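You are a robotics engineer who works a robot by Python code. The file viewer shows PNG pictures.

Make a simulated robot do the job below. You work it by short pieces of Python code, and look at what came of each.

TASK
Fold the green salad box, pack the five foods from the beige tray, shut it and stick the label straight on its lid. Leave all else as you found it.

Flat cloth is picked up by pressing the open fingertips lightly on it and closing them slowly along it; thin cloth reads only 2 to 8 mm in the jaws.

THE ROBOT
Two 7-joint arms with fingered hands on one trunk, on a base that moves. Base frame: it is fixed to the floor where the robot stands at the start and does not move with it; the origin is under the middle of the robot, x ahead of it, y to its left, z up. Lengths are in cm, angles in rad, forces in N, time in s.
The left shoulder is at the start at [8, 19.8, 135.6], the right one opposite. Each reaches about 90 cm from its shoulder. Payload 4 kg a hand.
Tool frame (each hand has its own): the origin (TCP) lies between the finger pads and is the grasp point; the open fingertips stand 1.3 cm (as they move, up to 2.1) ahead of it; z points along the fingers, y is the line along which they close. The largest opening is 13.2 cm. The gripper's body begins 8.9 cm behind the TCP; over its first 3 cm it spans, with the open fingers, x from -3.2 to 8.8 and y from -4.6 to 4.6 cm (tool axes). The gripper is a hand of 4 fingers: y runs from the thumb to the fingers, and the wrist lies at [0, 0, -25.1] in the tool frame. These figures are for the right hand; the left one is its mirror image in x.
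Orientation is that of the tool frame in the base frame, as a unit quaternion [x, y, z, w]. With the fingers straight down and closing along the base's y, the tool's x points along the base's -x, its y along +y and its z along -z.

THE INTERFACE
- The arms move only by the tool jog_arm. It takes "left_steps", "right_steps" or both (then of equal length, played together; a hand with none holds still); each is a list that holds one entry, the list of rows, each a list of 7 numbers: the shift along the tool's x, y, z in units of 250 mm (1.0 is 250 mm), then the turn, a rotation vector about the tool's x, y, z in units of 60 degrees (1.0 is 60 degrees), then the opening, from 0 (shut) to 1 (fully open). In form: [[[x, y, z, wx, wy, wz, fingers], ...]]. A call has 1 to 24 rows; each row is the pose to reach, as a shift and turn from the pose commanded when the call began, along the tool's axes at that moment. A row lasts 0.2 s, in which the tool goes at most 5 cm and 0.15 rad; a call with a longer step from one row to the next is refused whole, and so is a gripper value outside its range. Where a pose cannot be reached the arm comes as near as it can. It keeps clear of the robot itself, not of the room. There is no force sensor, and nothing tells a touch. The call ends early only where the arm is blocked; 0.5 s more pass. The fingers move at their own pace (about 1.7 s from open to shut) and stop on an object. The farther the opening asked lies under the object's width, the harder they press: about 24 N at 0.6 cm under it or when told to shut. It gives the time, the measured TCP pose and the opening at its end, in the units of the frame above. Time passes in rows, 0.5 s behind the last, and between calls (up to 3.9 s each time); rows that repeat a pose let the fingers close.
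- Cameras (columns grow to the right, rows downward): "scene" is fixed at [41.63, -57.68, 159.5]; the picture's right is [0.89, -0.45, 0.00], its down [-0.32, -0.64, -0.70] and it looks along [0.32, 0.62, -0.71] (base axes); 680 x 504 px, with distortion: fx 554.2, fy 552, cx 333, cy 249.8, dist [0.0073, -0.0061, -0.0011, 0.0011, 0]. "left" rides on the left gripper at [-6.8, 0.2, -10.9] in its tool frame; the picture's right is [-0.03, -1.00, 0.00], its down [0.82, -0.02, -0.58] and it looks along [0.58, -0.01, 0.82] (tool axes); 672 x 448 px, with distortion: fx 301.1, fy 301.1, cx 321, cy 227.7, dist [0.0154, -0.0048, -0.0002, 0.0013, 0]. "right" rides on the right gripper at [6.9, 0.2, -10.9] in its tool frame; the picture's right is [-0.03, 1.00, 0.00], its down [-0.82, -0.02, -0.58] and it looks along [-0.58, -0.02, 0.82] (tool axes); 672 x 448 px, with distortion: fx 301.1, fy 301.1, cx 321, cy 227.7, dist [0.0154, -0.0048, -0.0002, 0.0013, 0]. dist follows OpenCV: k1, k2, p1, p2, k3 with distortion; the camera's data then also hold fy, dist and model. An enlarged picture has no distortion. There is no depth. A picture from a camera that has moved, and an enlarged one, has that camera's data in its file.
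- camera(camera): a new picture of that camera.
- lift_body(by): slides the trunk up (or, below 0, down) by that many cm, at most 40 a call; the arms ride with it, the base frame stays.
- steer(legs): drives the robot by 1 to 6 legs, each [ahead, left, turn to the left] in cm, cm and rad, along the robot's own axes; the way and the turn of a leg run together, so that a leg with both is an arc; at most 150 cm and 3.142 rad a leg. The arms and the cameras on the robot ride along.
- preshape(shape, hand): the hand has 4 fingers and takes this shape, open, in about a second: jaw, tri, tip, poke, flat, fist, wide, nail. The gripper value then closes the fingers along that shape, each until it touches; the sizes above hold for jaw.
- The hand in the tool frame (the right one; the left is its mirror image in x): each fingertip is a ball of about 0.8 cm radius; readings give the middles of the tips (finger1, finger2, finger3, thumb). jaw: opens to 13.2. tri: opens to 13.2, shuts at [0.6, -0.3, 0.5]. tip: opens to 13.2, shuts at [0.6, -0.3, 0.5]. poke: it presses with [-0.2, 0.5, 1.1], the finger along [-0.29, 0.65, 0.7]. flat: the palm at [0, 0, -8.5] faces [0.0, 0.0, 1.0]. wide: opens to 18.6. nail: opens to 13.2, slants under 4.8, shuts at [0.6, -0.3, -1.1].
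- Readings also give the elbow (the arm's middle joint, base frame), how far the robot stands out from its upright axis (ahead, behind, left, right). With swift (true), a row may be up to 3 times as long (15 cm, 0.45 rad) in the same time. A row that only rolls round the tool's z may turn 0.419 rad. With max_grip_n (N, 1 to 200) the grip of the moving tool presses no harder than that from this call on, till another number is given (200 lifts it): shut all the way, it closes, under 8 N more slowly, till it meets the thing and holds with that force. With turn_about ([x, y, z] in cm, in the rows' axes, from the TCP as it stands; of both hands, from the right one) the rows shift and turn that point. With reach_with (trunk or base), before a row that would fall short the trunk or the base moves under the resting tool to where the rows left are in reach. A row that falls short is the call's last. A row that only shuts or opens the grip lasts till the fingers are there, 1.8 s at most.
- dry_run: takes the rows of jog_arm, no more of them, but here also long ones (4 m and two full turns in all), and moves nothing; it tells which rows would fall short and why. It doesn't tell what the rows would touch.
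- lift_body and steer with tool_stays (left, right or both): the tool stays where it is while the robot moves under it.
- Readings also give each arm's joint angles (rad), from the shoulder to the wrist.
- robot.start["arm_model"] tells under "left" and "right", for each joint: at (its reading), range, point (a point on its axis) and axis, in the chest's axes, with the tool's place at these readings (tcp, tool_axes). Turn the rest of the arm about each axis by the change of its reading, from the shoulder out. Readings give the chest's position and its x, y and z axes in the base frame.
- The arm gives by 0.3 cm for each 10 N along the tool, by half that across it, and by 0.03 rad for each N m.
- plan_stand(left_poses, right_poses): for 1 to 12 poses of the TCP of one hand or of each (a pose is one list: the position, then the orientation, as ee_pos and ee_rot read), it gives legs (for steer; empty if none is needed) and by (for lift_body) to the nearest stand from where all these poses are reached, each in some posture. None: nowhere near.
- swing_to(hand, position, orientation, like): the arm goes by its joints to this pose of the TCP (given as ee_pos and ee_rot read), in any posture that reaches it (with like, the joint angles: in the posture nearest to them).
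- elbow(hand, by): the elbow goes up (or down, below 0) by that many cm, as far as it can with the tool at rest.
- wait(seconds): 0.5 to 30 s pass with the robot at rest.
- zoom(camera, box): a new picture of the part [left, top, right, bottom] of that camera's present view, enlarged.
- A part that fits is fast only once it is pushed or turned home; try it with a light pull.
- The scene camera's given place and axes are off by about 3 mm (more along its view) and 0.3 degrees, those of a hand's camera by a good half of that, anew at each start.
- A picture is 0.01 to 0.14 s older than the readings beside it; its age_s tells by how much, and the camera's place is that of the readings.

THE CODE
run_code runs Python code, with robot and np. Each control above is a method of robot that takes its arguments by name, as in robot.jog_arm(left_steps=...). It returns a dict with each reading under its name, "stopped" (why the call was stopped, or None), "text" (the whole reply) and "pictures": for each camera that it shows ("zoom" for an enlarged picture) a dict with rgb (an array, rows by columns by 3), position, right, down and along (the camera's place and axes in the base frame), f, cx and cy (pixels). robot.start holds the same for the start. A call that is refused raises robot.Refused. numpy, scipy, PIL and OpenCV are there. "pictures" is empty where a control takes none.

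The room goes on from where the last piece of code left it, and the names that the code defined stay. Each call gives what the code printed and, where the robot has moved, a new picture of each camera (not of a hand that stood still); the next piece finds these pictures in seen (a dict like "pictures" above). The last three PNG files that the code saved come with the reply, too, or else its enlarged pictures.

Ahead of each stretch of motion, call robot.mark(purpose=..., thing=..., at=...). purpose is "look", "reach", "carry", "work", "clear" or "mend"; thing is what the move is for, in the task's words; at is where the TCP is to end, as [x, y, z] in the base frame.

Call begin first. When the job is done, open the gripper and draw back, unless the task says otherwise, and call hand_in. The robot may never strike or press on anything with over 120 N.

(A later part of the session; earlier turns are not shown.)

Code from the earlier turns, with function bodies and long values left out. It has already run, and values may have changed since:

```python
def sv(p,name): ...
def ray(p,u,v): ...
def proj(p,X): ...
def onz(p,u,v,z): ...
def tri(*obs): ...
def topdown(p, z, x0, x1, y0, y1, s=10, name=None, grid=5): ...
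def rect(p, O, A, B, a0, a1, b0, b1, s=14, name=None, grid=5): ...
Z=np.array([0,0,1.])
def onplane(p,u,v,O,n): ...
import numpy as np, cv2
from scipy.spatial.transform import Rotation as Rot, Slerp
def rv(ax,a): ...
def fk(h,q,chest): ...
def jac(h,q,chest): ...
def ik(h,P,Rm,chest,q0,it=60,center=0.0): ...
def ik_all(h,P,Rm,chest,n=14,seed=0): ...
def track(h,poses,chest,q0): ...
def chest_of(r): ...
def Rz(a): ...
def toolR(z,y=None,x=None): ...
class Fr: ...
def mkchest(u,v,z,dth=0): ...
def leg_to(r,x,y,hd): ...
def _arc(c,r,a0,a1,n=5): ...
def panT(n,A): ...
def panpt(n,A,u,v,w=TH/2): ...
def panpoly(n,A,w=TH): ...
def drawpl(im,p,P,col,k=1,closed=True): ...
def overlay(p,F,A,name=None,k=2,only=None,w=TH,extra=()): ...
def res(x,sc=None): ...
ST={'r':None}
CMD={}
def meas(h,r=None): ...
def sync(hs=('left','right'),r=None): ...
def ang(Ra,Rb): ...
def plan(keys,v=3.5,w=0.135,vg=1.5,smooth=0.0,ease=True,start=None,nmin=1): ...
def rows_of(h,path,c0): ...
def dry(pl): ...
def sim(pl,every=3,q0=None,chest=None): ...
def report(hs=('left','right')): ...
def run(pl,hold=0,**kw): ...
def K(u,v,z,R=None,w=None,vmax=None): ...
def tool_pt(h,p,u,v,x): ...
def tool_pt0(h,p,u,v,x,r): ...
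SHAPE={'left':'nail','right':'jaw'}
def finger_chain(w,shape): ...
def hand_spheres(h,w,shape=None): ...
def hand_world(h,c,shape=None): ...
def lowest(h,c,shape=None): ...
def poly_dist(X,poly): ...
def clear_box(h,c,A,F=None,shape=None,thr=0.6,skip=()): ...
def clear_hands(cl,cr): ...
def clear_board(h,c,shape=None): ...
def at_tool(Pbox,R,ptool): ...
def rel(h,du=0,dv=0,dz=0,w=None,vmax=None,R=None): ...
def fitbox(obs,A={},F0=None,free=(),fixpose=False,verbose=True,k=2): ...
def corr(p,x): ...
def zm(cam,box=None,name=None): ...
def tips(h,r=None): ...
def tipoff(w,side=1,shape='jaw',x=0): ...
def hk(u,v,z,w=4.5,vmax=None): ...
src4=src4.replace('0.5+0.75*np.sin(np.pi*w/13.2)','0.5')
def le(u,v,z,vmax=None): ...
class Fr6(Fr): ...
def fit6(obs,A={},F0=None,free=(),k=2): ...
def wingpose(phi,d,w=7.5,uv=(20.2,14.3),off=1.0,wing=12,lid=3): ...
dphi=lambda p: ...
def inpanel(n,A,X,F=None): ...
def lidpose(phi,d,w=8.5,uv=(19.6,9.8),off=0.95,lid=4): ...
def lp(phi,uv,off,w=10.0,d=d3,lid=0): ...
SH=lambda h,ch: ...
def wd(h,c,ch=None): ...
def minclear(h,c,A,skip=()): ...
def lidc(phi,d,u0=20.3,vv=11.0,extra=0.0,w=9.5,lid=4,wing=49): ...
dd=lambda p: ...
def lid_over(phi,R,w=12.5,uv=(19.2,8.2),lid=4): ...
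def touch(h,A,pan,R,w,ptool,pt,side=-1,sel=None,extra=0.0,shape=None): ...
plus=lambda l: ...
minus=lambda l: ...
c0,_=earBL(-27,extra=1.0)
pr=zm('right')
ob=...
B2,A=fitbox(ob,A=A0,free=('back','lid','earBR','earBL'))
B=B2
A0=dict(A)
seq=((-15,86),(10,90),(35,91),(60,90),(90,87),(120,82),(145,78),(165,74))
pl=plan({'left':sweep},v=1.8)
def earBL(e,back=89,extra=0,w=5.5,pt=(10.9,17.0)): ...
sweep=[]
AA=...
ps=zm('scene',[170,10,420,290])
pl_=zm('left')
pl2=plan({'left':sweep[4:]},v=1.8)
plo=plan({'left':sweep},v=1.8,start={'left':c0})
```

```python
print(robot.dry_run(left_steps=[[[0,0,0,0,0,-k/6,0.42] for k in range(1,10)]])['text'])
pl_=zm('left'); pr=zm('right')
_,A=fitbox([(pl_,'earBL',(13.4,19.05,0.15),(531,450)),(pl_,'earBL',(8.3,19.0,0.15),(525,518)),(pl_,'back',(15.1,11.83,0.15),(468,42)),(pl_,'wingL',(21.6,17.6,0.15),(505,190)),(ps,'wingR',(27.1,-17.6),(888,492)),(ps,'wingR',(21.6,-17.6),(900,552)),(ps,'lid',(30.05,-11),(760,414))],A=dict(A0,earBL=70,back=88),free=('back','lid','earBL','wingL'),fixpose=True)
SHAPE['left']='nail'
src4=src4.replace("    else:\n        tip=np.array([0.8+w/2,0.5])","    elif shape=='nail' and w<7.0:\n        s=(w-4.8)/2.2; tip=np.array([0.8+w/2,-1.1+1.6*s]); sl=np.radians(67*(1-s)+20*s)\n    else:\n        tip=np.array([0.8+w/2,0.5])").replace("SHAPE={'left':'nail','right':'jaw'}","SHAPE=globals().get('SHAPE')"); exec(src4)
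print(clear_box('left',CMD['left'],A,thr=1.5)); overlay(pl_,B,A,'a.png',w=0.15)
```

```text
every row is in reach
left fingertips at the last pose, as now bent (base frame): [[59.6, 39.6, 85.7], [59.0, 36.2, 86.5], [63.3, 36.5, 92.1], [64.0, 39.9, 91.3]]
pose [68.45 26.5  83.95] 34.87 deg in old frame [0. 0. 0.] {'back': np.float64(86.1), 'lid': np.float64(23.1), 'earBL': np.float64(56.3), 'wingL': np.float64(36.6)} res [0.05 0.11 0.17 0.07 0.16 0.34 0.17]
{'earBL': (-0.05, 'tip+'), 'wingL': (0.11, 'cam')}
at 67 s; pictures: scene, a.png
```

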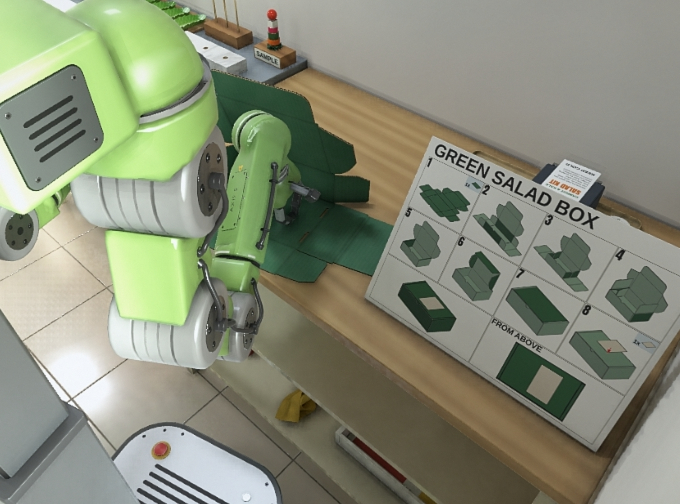

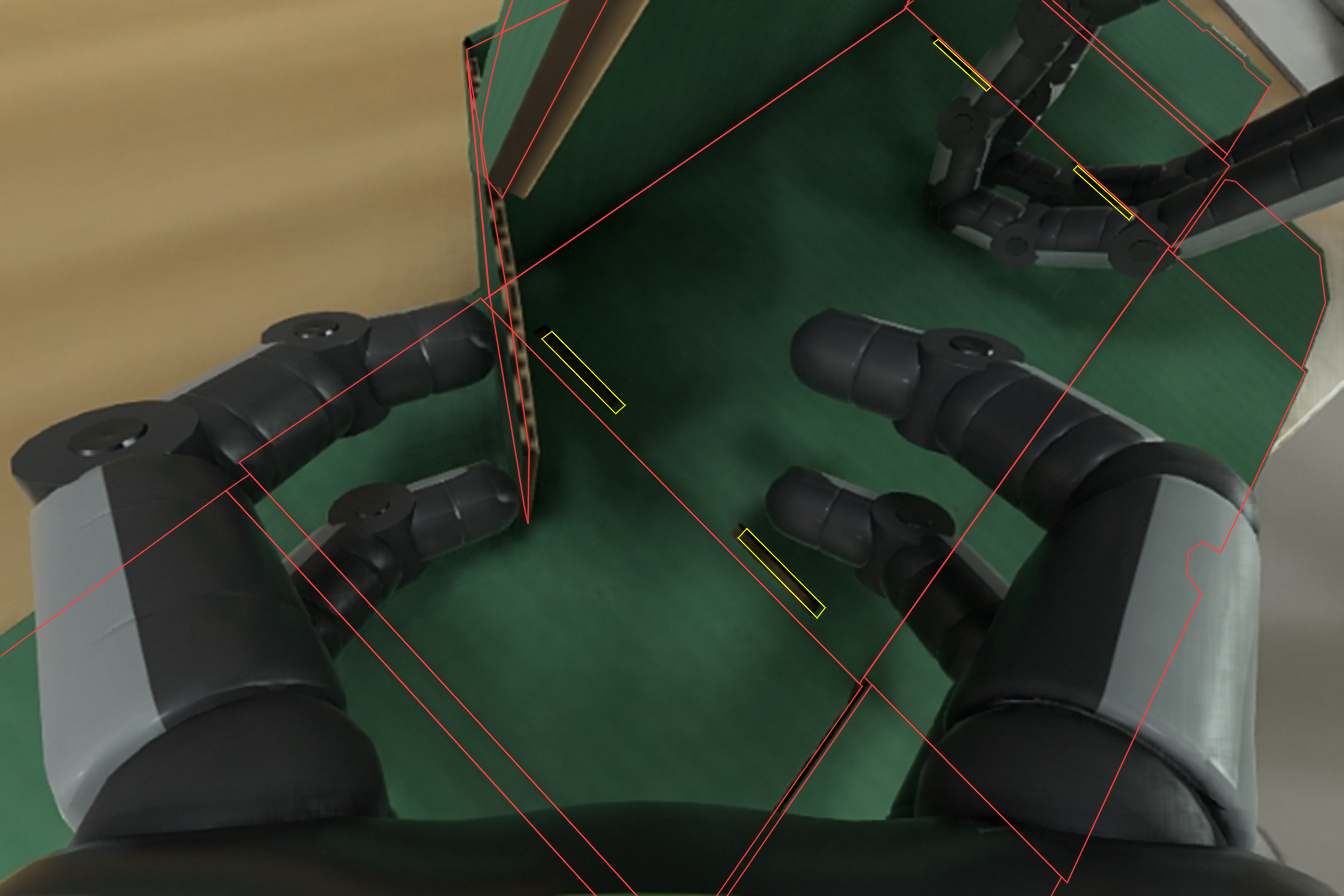

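```python
src4=src4.replace("for y in (-0.9,1.1): S.append([m*x,y,-11.2,1.8])","for y,zc in ((-0.9,-10.6),(1.1,-10.6),(0,-12.5)): S.append([m*x,y,zc,1.9])"); exec(src4)
A0=dict(A0,lid=23,wingL=38)
def earBL(e,back,d,roll,w=5.5,pt=(10.7,16.9)):
    AA=dict(A0,earBL=e,back=back); R=B.r(d,y=np.cross(Z,d))@rv([0,0,1],np.radians(roll))
    return touch('left',AA,'earBL',R,w,tipoff(w,shape='nail'),pt,sel=plus),AA
print(B.R.T@CMD['left'][1][:,2])
seq=[(57,87,[0.55,-0.62,-0.55],10),(75,88,[0.64,-0.55,-0.53],18),(95,86,[0.68,-0.5,-0.53],18),(120,82,[0.68,-0.5,-0.53],10),(145,78,[0.68,-0.5,-0.53],0),(165,74,[0.68,-0.5,-0.53],-5)]
sweep=[]
for e,b,d,ro in seq:
    c,AA=earBL(e,b,d,ro); sweep.append(c); print(e,B.inv(c[0]),clear_box('left',c,AA,thr=3,skip=('base','sideL','front','earFL','topL','inL')),clear_box('left',c,dict(AA,back=92),thr=3).get('wingL'),round(lowest('left',c)[0],1),clear_hands(c,meas('right')+(0,)),inpanel('earBL',AA,c[0]+np.array([tipoff(5.5,x=s,shape='nail') for s in (-1.8,1.8)])@c[1].T).ravel())
pl=plan({'left':sweep},v=1.5); sim(pl,4); print(dry(pl))
```

```text
[ 0.47 -0.67 -0.57]
57 [ 1.89 13.46  2.53] {'earBL': (0.0, 'tip+'), 'wingL': (0.47, 'cam')} (-0.86, 'cam') 0.1 (12.1, 'mid-', 'mid+') [12.2  16.1  -0.8   9.2  17.7  -2.01]
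75 [ 1.08 12.43  2.11] {'earBL': (0.0, 'tip+'), 'wingL': (2.53, 'mid+')} (1.43, 'cam') -0.8 (10.6, 'mid-', 'mid+') [12.16 16.37 -0.8   9.24 17.43 -2.62]
95 [ 0.59 10.67  2.31] {'earBL': (0.0, 'tip+'), 'wingL': (2.13, 'prox+')} (1.26, 'prox+') -0.6 (8.5, 'mid-', 'mid+') [12.17 16.69 -0.8   9.23 17.11 -2.82]
120 [0.89 7.96 3.07] {'earBL': (0.0, 'tip+'), 'wingL': (2.29, 'prox+')} (0.55, 'prox+') 0.6 (5.9, 'mid-', 'mid+') [12.27 16.99 -0.8   9.13 16.81 -2.56]
145 [2.43 5.46 3.7 ] {'back': (2.76, 'mid+'), 'earBL': (0.0, 'tip+'), 'wingL': (2.41, 'prox+')} (0.46, 'prox+') 1.7 (3.9, 'dist-', 'mid-') [12.35 17.11 -0.8   9.05 16.69 -2.17]
165 [4.32 4.07 3.78] {'back': (1.35, 'mid+'), 'lid': (2.12, 'mid+'), 'earBL': (0.0, 'tip+'), 'wingL': (2.11, 'prox+')} (0.04, 'prox+') 1.5 (1.9, 'mid-', 'mid-') [12.4  17.22 -0.8   9.   16.58 -1.82]
left 12 rows; max err 0.00 cm 0.000 rad
   0 [ 0.25 -0.64  1.2   1.16  1.4  -1.65  1.  ] 0.00 elbow [-40.  21.  18.]
   4 [ 0.13 -0.76  1.    1.43  1.16 -1.22  0.57] 0.00 elbow [-46.  20.  16.]
   8 [-0.09 -0.76  1.02  1.46  0.91 -1.04  1.02] 0.00 elbow [-46.  21.  16.]
   11 [-0.17 -0.66  1.02  1.37  0.83 -1.01  1.26] 0.00 elbow [-43.  21.  16.]
every row is in reach
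left fingertips at the last pose, as now bent (base frame): [[70.0, 36.0, 89.3], [68.1, 35.6, 86.3], [68.3, 28.5, 86.8], [70.2, 28.9, 89.8]]
at 67 s; pictures: scene
```

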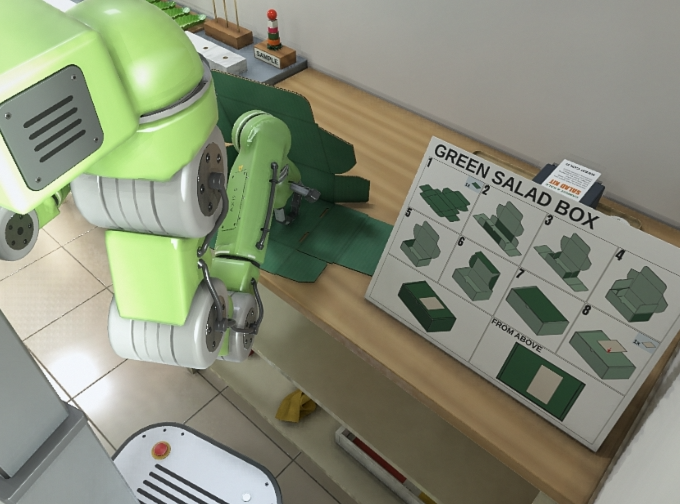

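```python
seq=[(57,87,[0.62,-0.58,-0.53],-5),(75,88,[0.72,-0.46,-0.52],-2),(95,86,[0.75,-0.42,-0.51],-2),(120,82,[0.75,-0.42,-0.51],-3),(145,78,[0.74,-0.44,-0.51],-5),(165,74,[0.72,-0.47,-0.51],-8)]
sweep=[]
for e,b,d,ro in seq:
    c,AA=earBL(e,b,d,ro,pt=(10.9,16.9)); sweep.append(c); print(e,B.inv(c[0]),clear_box('left',c,AA,thr=3,skip=('base','sideL','front','earFL','topL','inL')),clear_box('left',c,dict(AA,back=92),thr=3).get('wingL'),round(lowest('left',c)[0],1),clear_hands(c,meas('right')+(0,)),inpanel('earBL',AA,c[0]+np.array([tipoff(5.5,x=s,shape='nail') for s in (-1.8,1.8)])@c[1].T).ravel())
pl=plan({'left':sweep},v=1.5); sim(pl,4); print(dry(pl))
```

```text
57 [ 2.19 12.4   3.54] {'earBL': (0.0, 'tip+'), 'wingL': (-0.43, 'cam')} (-1.02, 'cam') 1.3 (11.0, 'mid-', 'mid-') [12.46 16.01 -0.8   9.34 17.79 -0.91]
75 [ 1.75 10.99  3.36] {'earBL': (0.0, 'tip+'), 'wingL': (0.72, 'cam')} (-0.3, 'cam') 1.2 (9.0, 'mid-', 'mid-') [12.46 16.04 -0.8   9.34 17.76 -1.27]
95 [1.48 9.41 3.56] {'earBL': (0.0, 'tip+'), 'wingL': (2.62, 'cam')} (1.16, 'cam') 1.4 (7.3, 'mid-', 'mid+') [12.5  16.22 -0.8   9.3  17.58 -1.71]
120 [1.77 7.27 3.95] {'earBL': (0.0, 'tip+'), 'wingL': (2.74, 'mid+')} (1.13, 'prox+') 1.7 (5.2, 'mid-', 'mid+') [12.55 16.54 -0.8   9.25 17.26 -2.06]
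145 [2.99 5.2  4.17] {'back': (2.72, 'tip+'), 'earBL': (0.0, 'tip+'), 'wingL': (2.78, 'prox+')} (0.75, 'prox+') 1.9 (3.1, 'mid-', 'prox-') [12.59 16.87 -0.8   9.21 16.93 -2.04]
165 [4.65 3.95 4.15] {'back': (1.32, 'tip+'), 'lid': (2.16, 'mid+'), 'earBL': (0.0, 'tip+'), 'wingL': (2.31, 'prox+')} (0.19, 'prox+') 1.7 (1.5, 'mid-', 'prox-') [12.62 17.06 -0.8   9.18 16.74 -1.8 ]
left 10 rows; max err 0.00 cm 0.000 rad
   0 [ 0.24 -0.67  1.2   1.19  1.36 -1.57  1.03] 0.00 elbow [-41.  21.  18.]
   4 [-0.08 -0.86  1.07  1.47  0.81 -0.9   1.18] 0.00 elbow [-48.  21.  17.]
   8 [-0.2  -0.72  1.04  1.4   0.73 -0.91  1.37] 0.00 elbow [-44.  21.  16.]
   9 [-0.2  -0.68  1.03  1.38  0.74 -0.92  1.38] 0.00 elbow [-44.  21.  16.]
every row is in reach
left fingertips at the last pose, as now bent (base frame): [[70.0, 36.2, 89.5], [68.2, 35.5, 86.5], [68.9, 28.5, 87.3], [70.7, 29.1, 90.4]]
at 67 s; pictures: scene
```

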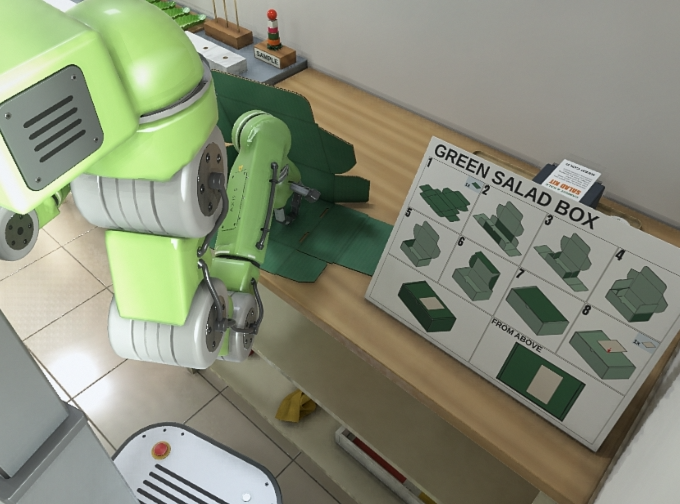

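```python
seq=[(58,87,[0.68,-0.52,-0.52],5),(75,88,[0.76,-0.41,-0.50],4),(95,86,[0.77,-0.40,-0.50],1),(120,82,[0.75,-0.42,-0.51],-3),(145,78,[0.74,-0.44,-0.51],-5),(163,75,[0.72,-0.47,-0.51],-8)]
sweep=[]
for e,b,d,ro in seq:
    c,AA=earBL(e,b,d,ro,pt=(11.1,16.9)); sweep.append(c); print(e,clear_box('left',c,AA,thr=5).get('wingL'),round(lowest('left',c)[0],1),clear_hands(c,meas('right')+(0,))[0],end=' | ')
robot.mark(purpose='work',thing='fold the box: fold the left back ear in',at=sweep[-1][0].tolist())
r=run(plan({'left':sweep},v=1.2,w=0.1))
ps=zm('scene',[170,10,420,290]); overlay(ps,B,AA,'a.png'); pl_=zm('left'); overlay(pl_,B,AA,'b.png')
```

```text
58 (0.37, 'cam') 0.9 10.6 | 75 (1.71, 'cam') 1.0 8.7 | 95 (2.43, 'mid+') 1.5 7.3 | 120 (2.6, 'mid+') 1.9 5.3 | 145 (2.67, 'prox+') 2.1 3.0 | 163 (2.24, 'prox+') 1.9 1.7 | ["left joints allow a turn about the tool's z of: [4.538, -1.92]"]
left box [4.36 4.01 4.48] meas-cmd [-0.09 -0.04  0.12] rot [ 0.27 -0.14 -0.06] w 5.48 q [-0.2  -0.72  1.08  1.38  0.73 -0.93  1.38]
right box [-0.21 -4.93  1.84] meas-cmd [0.15 0.11 0.38] rot [-0.1  -0.13 -0.09] w 0.02 q [-0.3  -0.32  0.76  1.64  2.42  2.08 -0.4 ]
t 71.1 chest [27.13, -1.25, 127.02] stopped None
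at 71 s; pictures: scene, left, a.png, b.png
```

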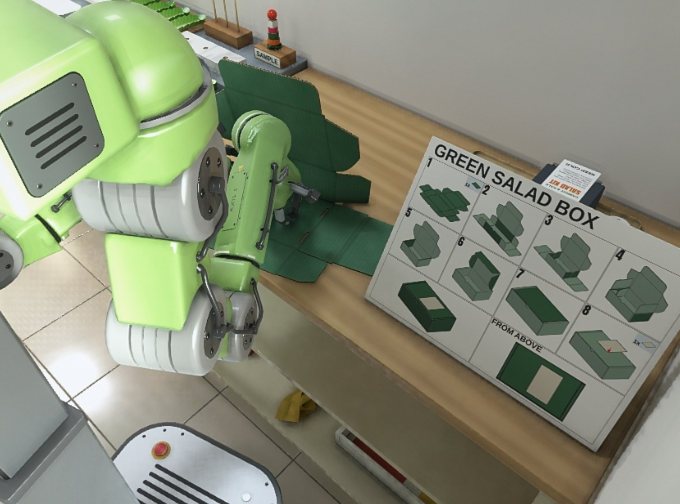

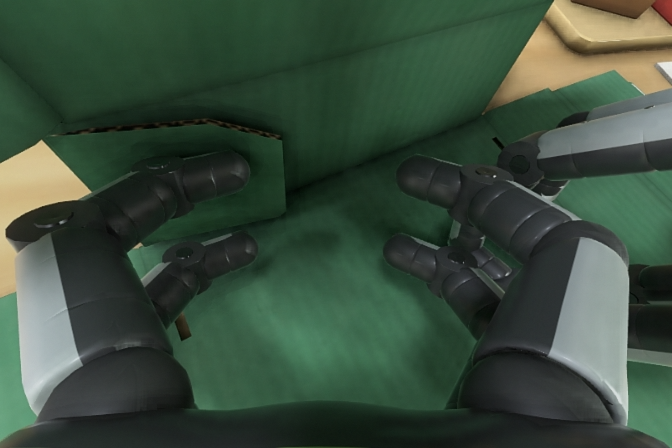

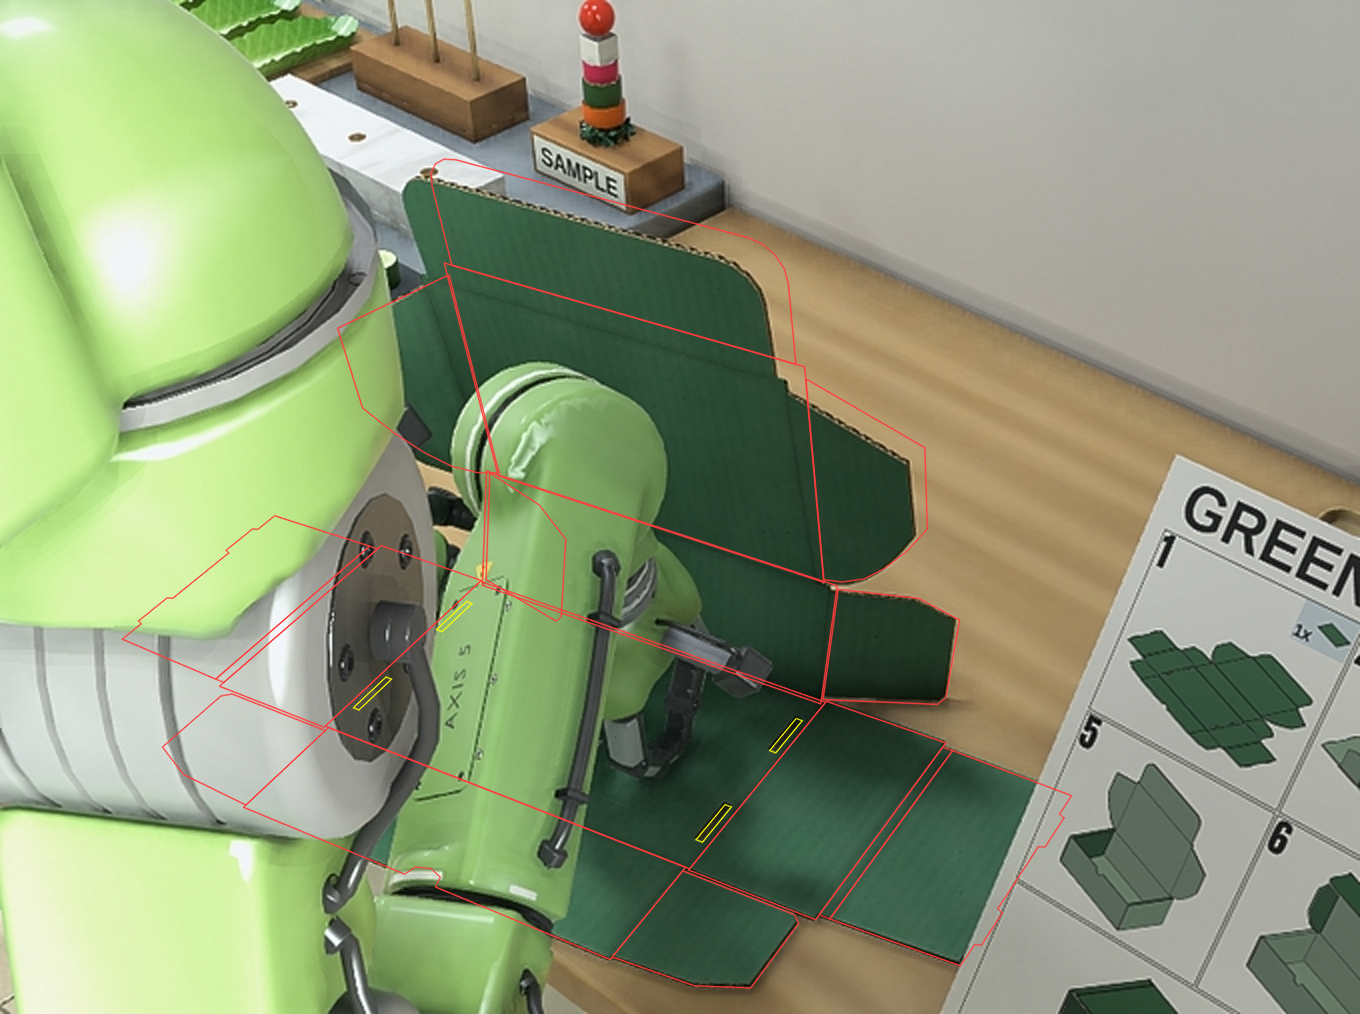

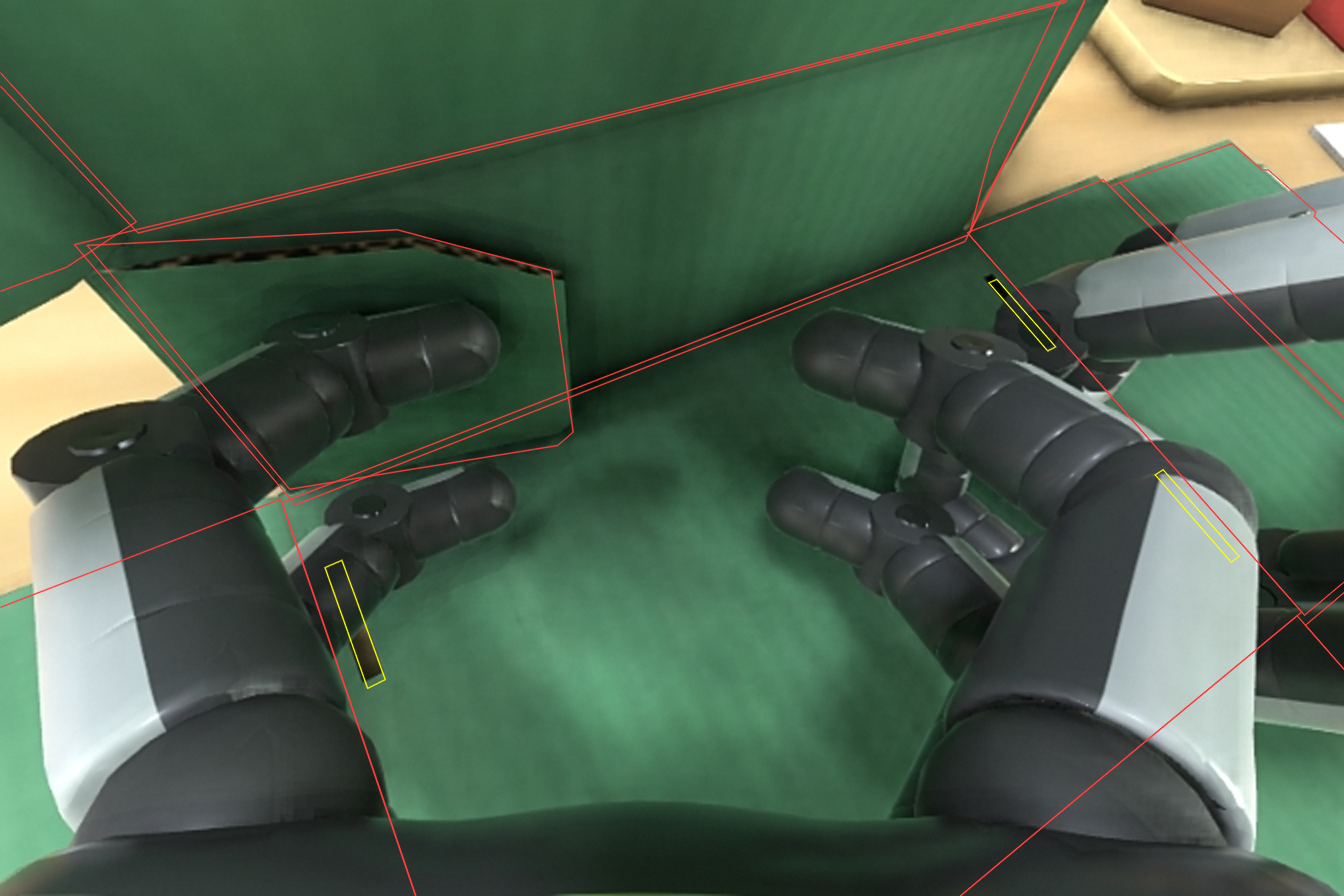

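```python
last,_=earBL(171,75,[0.72,-0.47,-0.51],-8,pt=(11.1,16.9))
ret=[earBL(e,b,d,ro,pt=(11.1,16.9))[0] for e,b,d,ro in ((145,78,[0.74,-0.44,-0.51],-5),(118,81,[0.77,-0.40,-0.50],0),(95,82,[0.78,-0.38,-0.50],3))]
out=(ret[-1][0]+B.R@np.array([-6.5,2.5,3.5]),ret[-1][1],5.0)
pl=plan({'left':[last+(0.8,)]+ret+[out]},v=2.2,smooth=0.3)
robot.mark(purpose='work',thing='fold the box: fold the left back ear in',at=out[0].tolist())
r=run(pl)
A0.update(back=82,lid=23,earBL=88)
pl_=zm('left'); overlay(pl_,B,A0,'b.png',w=0.15)
```

```text
["left joints allow a turn about the tool's z of: [4.189, -1.92]"]
left box [-4.86 11.88  7.38] meas-cmd [-0.19 -0.1   0.05] rot [-0.05  0.02 -0.11] w 4.94 q [ 0.01 -1.02  0.91  1.9   0.84 -1.03  1.15]
right box [-0.23 -4.93  1.83] meas-cmd [0.13 0.12 0.37] rot [-0.18 -0.03  0.06] w 0.02 q [-0.3  -0.37  0.85  1.58  2.44  2.06 -0.38]
t 73.3 chest [27.05, -1.26, 126.56] stopped None
at 73 s; pictures: scene, left, b.png
```

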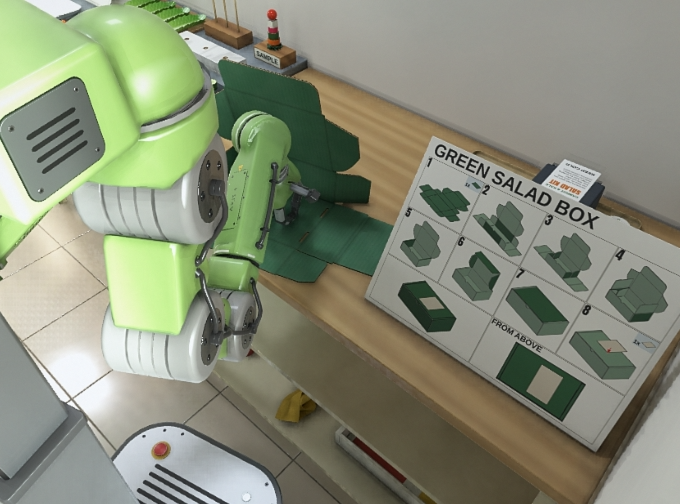

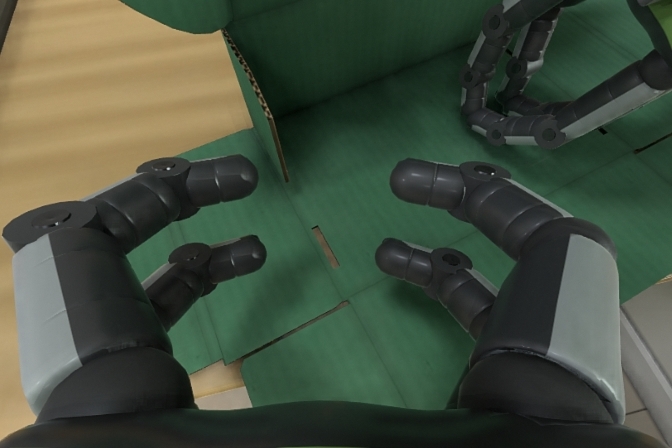

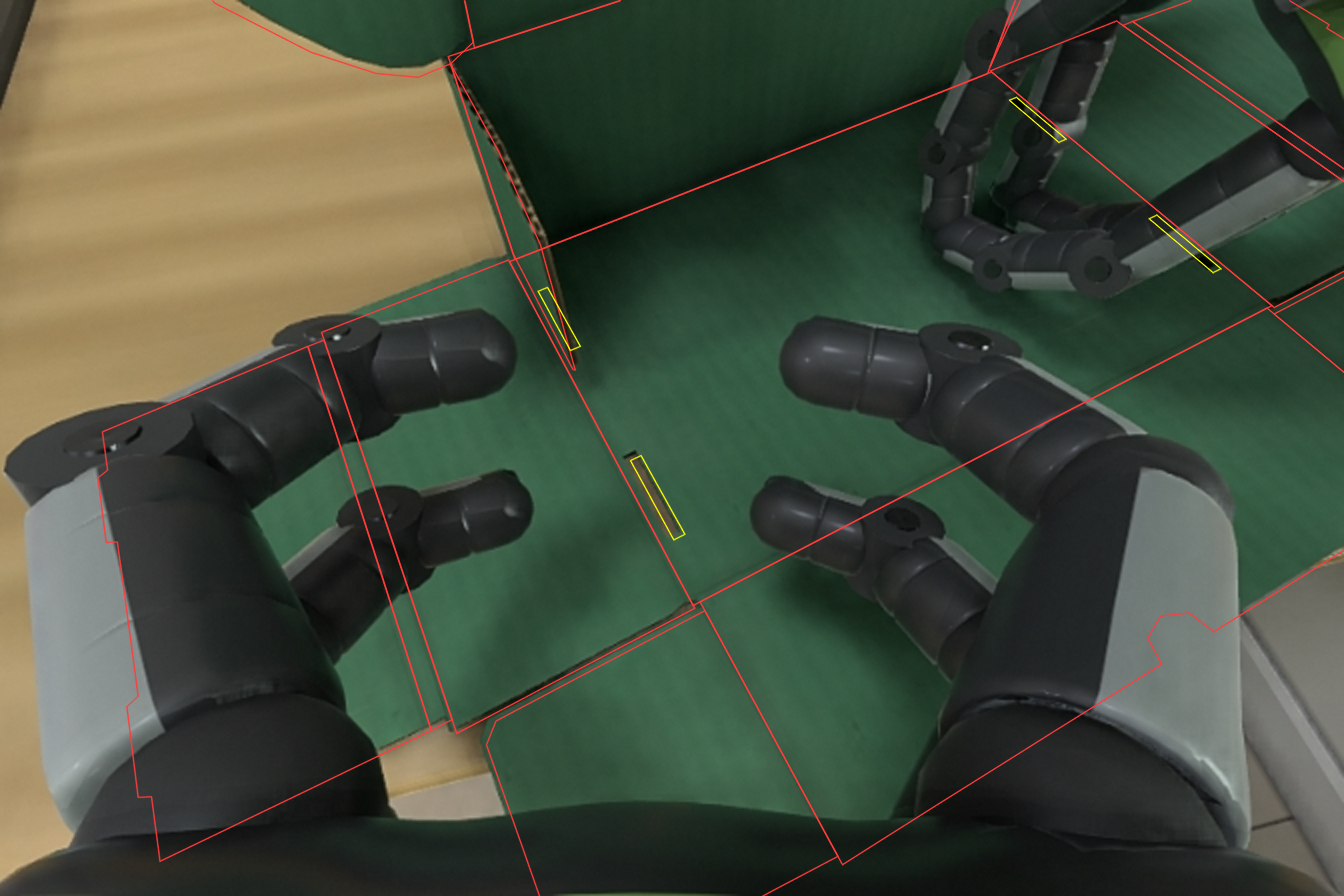

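```python
A0.update(back=81,lid=23,earBL=89,wingL=38)
sync(('left',))
Rh3=B.r([0.22,0.42,-0.88],x=[-0.9,0.43,0])
def onbase(h,u,v,R,w=0,press=0.0,z=0.3):
    c=(B.p(u,v,2),R,w); return (c[0]+Z*(z-press-lowest(h,c)[0]),R,w)
h3=onbase('right',3.9,-5.5,Rh3); print(B.inv(h3[0]),lowest('right',h3),clear_board('right',h3))
for f in (90,120,135,146): print(f,clear_box('right',h3,dict(A0,front=f),thr=1.5))
def frontpose(phi,tilt,w=4.5,r=5.6,v=6.5,extra=0,yaw=-8):
    t=np.radians(tilt); d=Rz(np.radians(yaw))@np.array([np.sin(t),0,-np.cos(t)]); R=B.r(d,x=[0,-1,0])
    AA=dict(A0,front=phi); return touch('left',AA,'front',R,w,tipoff(w,shape='nail'),(-7.65-r,v),sel=plus,extra=extra),AA
seq=[(0,55,6.3),(20,52,5.9),(40,48,5.7),(60,44,5.6),(80,40,5.6),(100,36,5.6),(120,32,5.6),(135,30,5.6),(146,28,5.6)]
arc=[]
for f,t,rr in seq:
    c,AA=frontpose(f,t,r=rr); arc.append(c); print(f,B.inv(c[0]),clear_box('left',c,dict(AA,earFL=-45 if f>130 else 0),thr=1.2),clear_hands(c,h3),round(wd('left',c),1),inpanel('front',AA,c[0]+np.array([tipoff(4.5,x=s,shape='nail') for s in (-1.8,1.8)])@c[1].T).ravel())
for dz in (0,7):
    ch=chest_of(ST['r']); ch=(ch[0]+Z*dz,ch[1]); print('trunk',ch[0][2])
    pl=plan({'left':[arc[0]]+arc,'right':[h3]+[None]*len(arc)}); sim(pl,5,chest=ch)
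```

```text
[ 3.9  -5.5   1.95] (np.float64(0.29999999999999716), 'tip-') (9.3, 'wrist')
90 {'base': (-0.0, 'tip-'), 'back': (0.96, 'mid+'), 'lid': (1.22, 'prox+'), 'wingR': (1.0, 'wrist')}
120 {'base': (-0.0, 'tip-'), 'back': (0.96, 'mid+'), 'lid': (1.22, 'prox+'), 'wingR': (1.0, 'wrist')}
135 {'base': (-0.0, 'tip-'), 'front': (0.72, 'prox-'), 'back': (0.96, 'mid+'), 'lid': (1.22, 'prox+'), 'earFR': (1.46, 'prox-'), 'wingR': (1.0, 'wrist')}
146 {'base': (-0.0, 'tip-'), 'front': (0.01, 'prox-'), 'back': (0.96, 'mid+'), 'lid': (1.22, 'prox+'), 'earFR': (1.02, 'prox-'), 'wingR': (1.0, 'wrist')}
0 [-11.3    6.37   0.94] {'front': (0.0, 'tip+')} (10.3, 'mid-', 'cam') 31.6 [-13.78   8.29  -1.04 -14.12   4.71  -0.8 ]
20 [-10.79   6.38   2.93] {'front': (0.0, 'tip+')} (9.3, 'mid-', 'cam') 29.5 [-13.36   8.29  -0.92 -13.74   4.71  -0.8 ]
40 [-9.77  6.39  4.6 ] {'front': (0.0, 'tip+')} (8.5, 'mid-', 'cam') 28.2 [-13.16   8.29  -0.81 -13.54   4.71  -0.8 ]
60 [-8.35  6.39  5.82] {'front': (0.0, 'tip+')} (8.0, 'mid-', 'cam') 27.9 [-13.08   8.29  -0.8  -13.42   4.71  -0.88]
80 [-6.59  6.4   6.59] {'front': (0.0, 'tip+')} (7.8, 'mid-', 'cam') 28.8 [-13.11   8.29  -0.8  -13.39   4.71  -0.96]
100 [-4.6   6.41  6.74] {'front': (0.0, 'tip+')} (7.8, 'mid-', 'prox+') 30.6 [-13.15   8.29  -0.8  -13.35   4.71  -1.01]
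120 [-2.6   6.42  6.21] {'front': (0.0, 'tip+')} (6.7, 'dist-', 'prox+') 33.2 [-13.19   8.3   -0.8  -13.31   4.7   -1.03]
135 [-1.25  6.42  5.43] {'front': (0.0, 'tip+')} (6.1, 'dist-', 'prox+') 35.1 [-13.22   8.3   -0.8  -13.28   4.7   -1.04]
146 [-0.39  6.43  4.62] {'front': (0.0, 'tip+')} (5.9, 'dist-', 'prox+') 36.6 [-13.24   8.3   -0.8  -13.26   4.7   -1.03]
trunk 126.56
left 21 rows; max err 5.62 cm 0.547 rad
   0 [-0.01 -1.01  0.88  1.92  0.81 -1.01  1.23] 0.00 elbow [-55.  21.  17.]
   5 [-0.27 -1.02  0.72  2.    0.32 -0.73  2.15] 0.00 elbow [-58.  25.  17.]
   10 [-0.39 -1.13  0.83  1.9   0.1  -0.65  2.92] 0.91 elbow [-58.  27.  18.]
   15 [-0.23 -1.13  0.74  1.88  0.59 -0.55  2.92] 2.85 elbow [-60.  24.  18.]
   20 [-0.06 -1.13  1.23  1.51  0.78 -0.93  2.92] 5.62 elbow [-52.  21.  19.]
right 21 rows; max err 0.00 cm 0.000 rad
   0 [-0.29 -0.35  0.84  1.56  2.45  2.07 -0.33] 0.00 elbow [-36. -17.  14.]
   5 [-0.21 -0.2   0.78  1.48  2.47  2.23  0.18] 0.00 elbow [-33. -17.  14.]
   10 [-0.12 -0.08  0.68  1.47  2.6   2.28  0.75] 0.00 elbow [-31. -17.  14.]
   15 [-0.04 -0.02  0.54  1.53  2.78  2.21  1.41] 0.00 elbow [-30. -18.  13.]
   20 [-0.04  0.    0.51  1.55  2.78  2.21  1.45] 0.00 elbow [-30. -18.  13.]
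trunk 133.56
left 21 rows; max err 3.92 cm 0.435 rad
   0 [-0.01 -0.92  0.73  1.79  0.86 -0.82  1.03] 0.00 elbow [-55.  21.  22.]
   5 [-0.27 -0.98  0.69  1.78  0.31 -0.49  2.02] 0.00 elbow [-57.  24.  23.]
   10 [-0.41 -0.79  0.33  1.97  0.   -0.55  2.98] 0.80 elbow [-58.  27.  21.]
   15 [-0.31 -1.14  0.9   1.53  0.45 -0.33  2.98] 2.37 elbow [-58.  25.  25.]
   20 [-0.1  -0.94  1.38  1.05  0.74 -0.95  2.98] 3.53 elbow [-46.  21.  26.]
right 21 rows; max err 0.14 cm 0.021 rad
   0 [-0.29 -0.31  0.66  1.53  2.58  1.81 -0.2 ] 0.00 elbow [-38. -18.  19.]
   5 [-0.21 -0.17  0.59  1.47  2.62  1.96  0.31] 0.00 elbow [-34. -17.  19.]
   10 [-0.12 -0.06  0.5   1.45  2.75  2.01  0.86] 0.00 elbow [-32. -17.  19.]
   15 [-0.05  0.3  -0.21  1.83  2.86  2.03  1.47] 0.09 elbow [-31. -18.  17.]
   20 [-0.05  0.31 -0.21  1.83  2.86  2.03  1.51] 0.14 elbow [-31. -18.  17.]
at 73 s; pictures: none, as the robot has not moved
```

```python
h3=onbase('right',4.0,-6.2,Rh3); print(clear_board('right',h3),clear_box('right',h3,dict(A0,front=143),thr=1.2))
def frontpose(phi,tilt,w=4.5,r=5.6,v=8.0,extra=0,yaw=-14):
    t=np.radians(tilt); d=Rz(np.radians(yaw))@np.array([np.sin(t),0,-np.cos(t)]); AA=dict(A0,front=phi)
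    R=B.r(d,x=[0.1,1,0])
    return touch('left',AA,'front',R,w,tipoff(w,-1,'nail'),(-7.65-r,v),sel=minus,extra=extra),AA
seq=[(0,52,6.2),(20,49,5.9),(40,45,5.7),(60,41,5.6),(80,37,5.6),(100,34,5.6),(120,31,5.6),(133,29,5.6),(143,28,5.6)]
arc=[]
for f,t,rr in seq:
    c,AA=frontpose(f,t,r=rr); arc.append(c); print(f,B.inv(c[0]),clear_box('left',c,dict(AA,earFL=-45 if f>130 else 0),thr=1.2),clear_hands(c,h3),round(wd('left',c),1),inpanel('front',AA,c[0]+np.array([tipoff(4.5,-1,x=s,shape='nail') for s in (-1.8,1.8)])@c[1].T).ravel())
for dz in (0,4):
    ch=chest_of(ST['r']); ch=(ch[0]+Z*dz,ch[1]); print('trunk',ch[0][2])
    pl=plan({'left':[arc[0]]+arc,'right':[h3]+[None]*len(arc)}); sim(pl,5,chest=ch)
TF=Fr([43.0,55.4,83.95],np.radians(21.4))
c=frontpose(0,52,r=6.2,extra=0.6)[0]; X,rr,L=hand_world('left',c); Xt=TF.inv(X); m=Xt[:,2]<0.6; print('table edge clearance',(-(Xt[m,0]+rr[m])).min())
```

```text
(8.6, 'wrist') {'base': (-0.0, 'tip-'), 'front': (0.17, 'prox-'), 'back': (0.86, 'mid+'), 'lid': (1.12, 'prox+'), 'earFR': (0.67, 'prox-'), 'wingR': (0.96, 'wrist')}
0 [-11.13   7.6    0.79] {'front': (0.0, 'tip-')} (11.8, 'mid+', 'cam') 30.3 [-14.19   6.24  -0.8  -13.51   9.76  -1.05]
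20 [-10.71   7.6    2.84] {'front': (0.0, 'tip-')} (10.9, 'mid+', 'cam') 28.3 [-13.9    6.23  -0.8  -13.2    9.77  -0.82]
40 [-9.78  7.6   4.38] {'front': (0.0, 'tip-')} (10.1, 'mid+', 'cam') 27.2 [-13.67   6.23  -0.99 -13.03   9.77  -0.8 ]
60 [-8.43  7.6   5.59] {'front': (0.0, 'tip-')} (9.6, 'mid+', 'cam') 27.2 [-13.51   6.23  -1.17 -12.99   9.77  -0.8 ]
80 [-6.72  7.6   6.4 ] {'front': (0.0, 'tip-')} (9.0, 'cam', 'cam') 28.3 [-13.42   6.22  -1.29 -13.08   9.78  -0.8 ]
100 [-4.76  7.6   6.66] {'front': (0.0, 'tip-')} (7.6, 'cam', 'cam') 30.1 [-13.32   6.22  -1.35 -13.18   9.78  -0.8 ]
120 [-2.75  7.6   6.23] {'front': (0.0, 'tip-')} (6.3, 'cam', 'cam') 32.6 [-13.23   6.22  -1.34 -13.27   9.78  -0.8 ]
133 [-1.53  7.6   5.57] {'front': (0.0, 'tip-')} (5.5, 'cam', 'cam') 34.4 [-13.17   6.22  -1.3  -13.33   9.78  -0.8 ]
143 [-0.7   7.61  4.91] {'front': (0.0, 'tip-')} (5.1, 'cam', 'cam') 35.7 [-13.13   6.22  -1.26 -13.37   9.78  -0.8 ]
trunk 126.56
left 21 rows; max err 0.00 cm 0.000 rad
   0 [ 0.   -0.99  0.87  1.92  0.82 -1.04  1.14] 0.00 elbow [-55.  20.  16.]
   5 [-0.14 -0.91  0.67  2.06  0.6  -1.04  0.95] 0.00 elbow [-56.  22.  15.]
   10 [-0.35 -0.87  0.52  2.15  0.3  -1.02  0.84] 0.00 elbow [-57.  26.  15.]
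   15 [-0.61 -0.83  0.41  2.17 -0.05 -1.05  0.83] 0.00 elbow [-56.  29.  14.]
   20 [-0.35 -0.38  0.83  1.69  0.64 -2.04  0.88] 0.00 elbow [-38.  19.  14.]
right 21 rows; max err 0.00 cm 0.000 rad
   0 [-0.29 -0.35  0.84  1.56  2.45  2.07 -0.33] 0.00 elbow [-36. -17.  14.]
   5 [-0.21 -0.2   0.78  1.48  2.47  2.23  0.17] 0.00 elbow [-33. -17.  14.]
   10 [-0.11 -0.09  0.68  1.47  2.59  2.28  0.73] 0.00 elbow [-31. -17.  14.]
   15 [-0.03 -0.02  0.55  1.52  2.77  2.22  1.38] 0.00 elbow [-30. -18.  13.]
   20 [-0.02  0.    0.51  1.55  2.78  2.22  1.43] 0.00 elbow [-30. -18.  13.]
trunk 130.56
left 21 rows; max err 0.00 cm 0.000 rad
   0 [ 0.   -0.95  0.79  1.85  0.84 -0.93  1.03] 0.00 elbow [-55.  20.  20.]
   5 [-0.14 -0.89  0.61  1.97  0.59 -0.91  0.86] 0.00 elbow [-57.  22.  19.]
   10 [-0.35 -0.85  0.47  2.05  0.25 -0.88  0.8 ] 0.00 elbow [-57.  26.  19.]
   15 [-0.61 -0.8   0.36  2.07 -0.12 -0.92  0.84] 0.00 elbow [-56.  29.  18.]
   20 [-0.35 -0.36  0.72  1.69  0.57 -1.89  0.81] 0.00 elbow [-39.  20.  16.]
right 21 rows; max err 0.00 cm 0.000 rad
   0 [-0.29 -0.33  0.73  1.55  2.53  1.92 -0.25] 0.00 elbow [-37. -17.  17.]
   5 [-0.21 -0.19  0.67  1.48  2.56  2.08  0.25] 0.00 elbow [-34. -17.  17.]
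   10 [-0.11 -0.08  0.58  1.46  2.68  2.13  0.8 ] 0.00 elbow [-32. -17.  17.]
   15 [-0.03 -0.01  0.46  1.5   2.86  2.07  1.42] 0.00 elbow [-31. -18.  16.]
   20 [-0.02  0.05  0.33  1.59  2.86  2.09  1.47] 0.00 elbow [-31. -18.  16.]
table edge clearance 1.294582314897484
at 73 s; pictures: none, as the robot has not moved
```

```python
hk0=frontpose(0,52,r=6.1,extra=0.6)[0]; Rk=hk0[1]
sr=Slerp([0,1],Rot.from_matrix([CMD['right'][1],Rh3]))
h3p=onbase('right',4.0,-6.2,Rh3,press=0.6)
kl=[None,(hk0[0]+B.R@np.array([-1.0,1,6.5]),Rk,4.5),(hk0[0]+B.R@np.array([-3.0,0,3.5]),Rk,4.5),(hk0[0]+B.R@np.array([-3.0,0,0]),Rk,4.5,2.0),hk0+(1.5,)]
kl[0]=(CMD['left'][0]+B.R@np.array([-1,-0.3,0.3]),None,None)
kr=[rel('right',dz=1.6),(B.p(1.5,-6.0,3.6),sr(0.7).as_matrix(),0),(B.p(3.2,-6.2,3.3),sr(0.93).as_matrix(),0),(h3p[0]+Z*1.1,Rh3,0),h3p]
pl=plan({'left':kl,'right':kr},smooth=0.3); sim(pl,0); print(dry(pl))
for cl,cr in zip(pl['left'],pl['right']): print(clear_box('left',cl,A0),clear_box('right',cr,A0),clear_hands(cl,cr)[0],'|',end=' ')
```

```text
left 20 rows; max err 0.00 cm 0.000 rad
right 20 rows; max err 0.00 cm 0.000 rad
every row is in reach
left fingertips at the last pose, as now bent (base frame): [[56.9, 25.6, 87.3], [55.4, 28.9, 87.1], [52.0, 27.0, 82.1], [53.5, 23.7, 82.3]]
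right fingertips at the last pose, as now bent (base frame): [[73.2, 24.0, 85.6], [76.7, 24.5, 85.6], [76.9, 23.7, 85.2], [73.3, 23.3, 85.1]]
{} {} 9.4 | {} {} 9.4 | {} {} 9.4 | {} {} 9.8 | {} {} 10.2 | {} {} 10.8 | {} {} 11.6 | {} {} 12.1 | {} {} 12.3 | {} {} 12.2 | {} {} 12.1 | {} {} 12.2 | {} {} 12.6 | {} {} 12.6 | {} {} 12.4 | {} {} 12.6 | {'front': (0.6, 'tip-')} {} 13.1 | {} {'base': (0.22, 'tip-')} 13.0 | {} {'base': (-0.33, 'tip-')} 12.1 | {} {'base': (-0.6, 'tip-')} 11.8 |
at 73 s; pictures: scene
```

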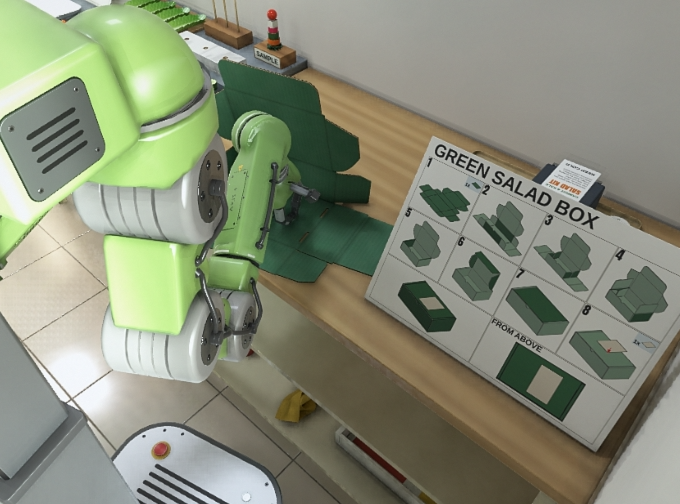

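```python
robot.mark(purpose='reach',thing='fold the box: front wall',at=hk0[0].tolist())
r=run(pl)
pl_=zm('left'); overlay(pl_,B,A0,'a.png'); pr=zm('right'); overlay(pr,B,A0,'b.png')
```

```text
["left joints allow a turn about the tool's z of: [3.84, -2.094]", "right joints allow a turn about the tool's z of: [1.571, -4.363]"]
left box [-10.78   7.73   0.28] meas-cmd [0.25 0.13 0.09] rot [ 0.17 -0.16 -0.06] w 4.73 q [-0.63 -1.03  0.73  1.95 -0.14 -0.94  0.84]
right box [ 4.18 -6.    1.84] meas-cmd [0.18 0.2  0.49] rot [-0.17 -0.19 -0.16] w 0.02 q [-0.03 -0.02  0.54  1.54  2.79  2.2   1.45]
t 77.8 chest [27.08, -1.25, 126.57] stopped None
at 78 s; pictures: scene, right, left, a.png, b.png
```

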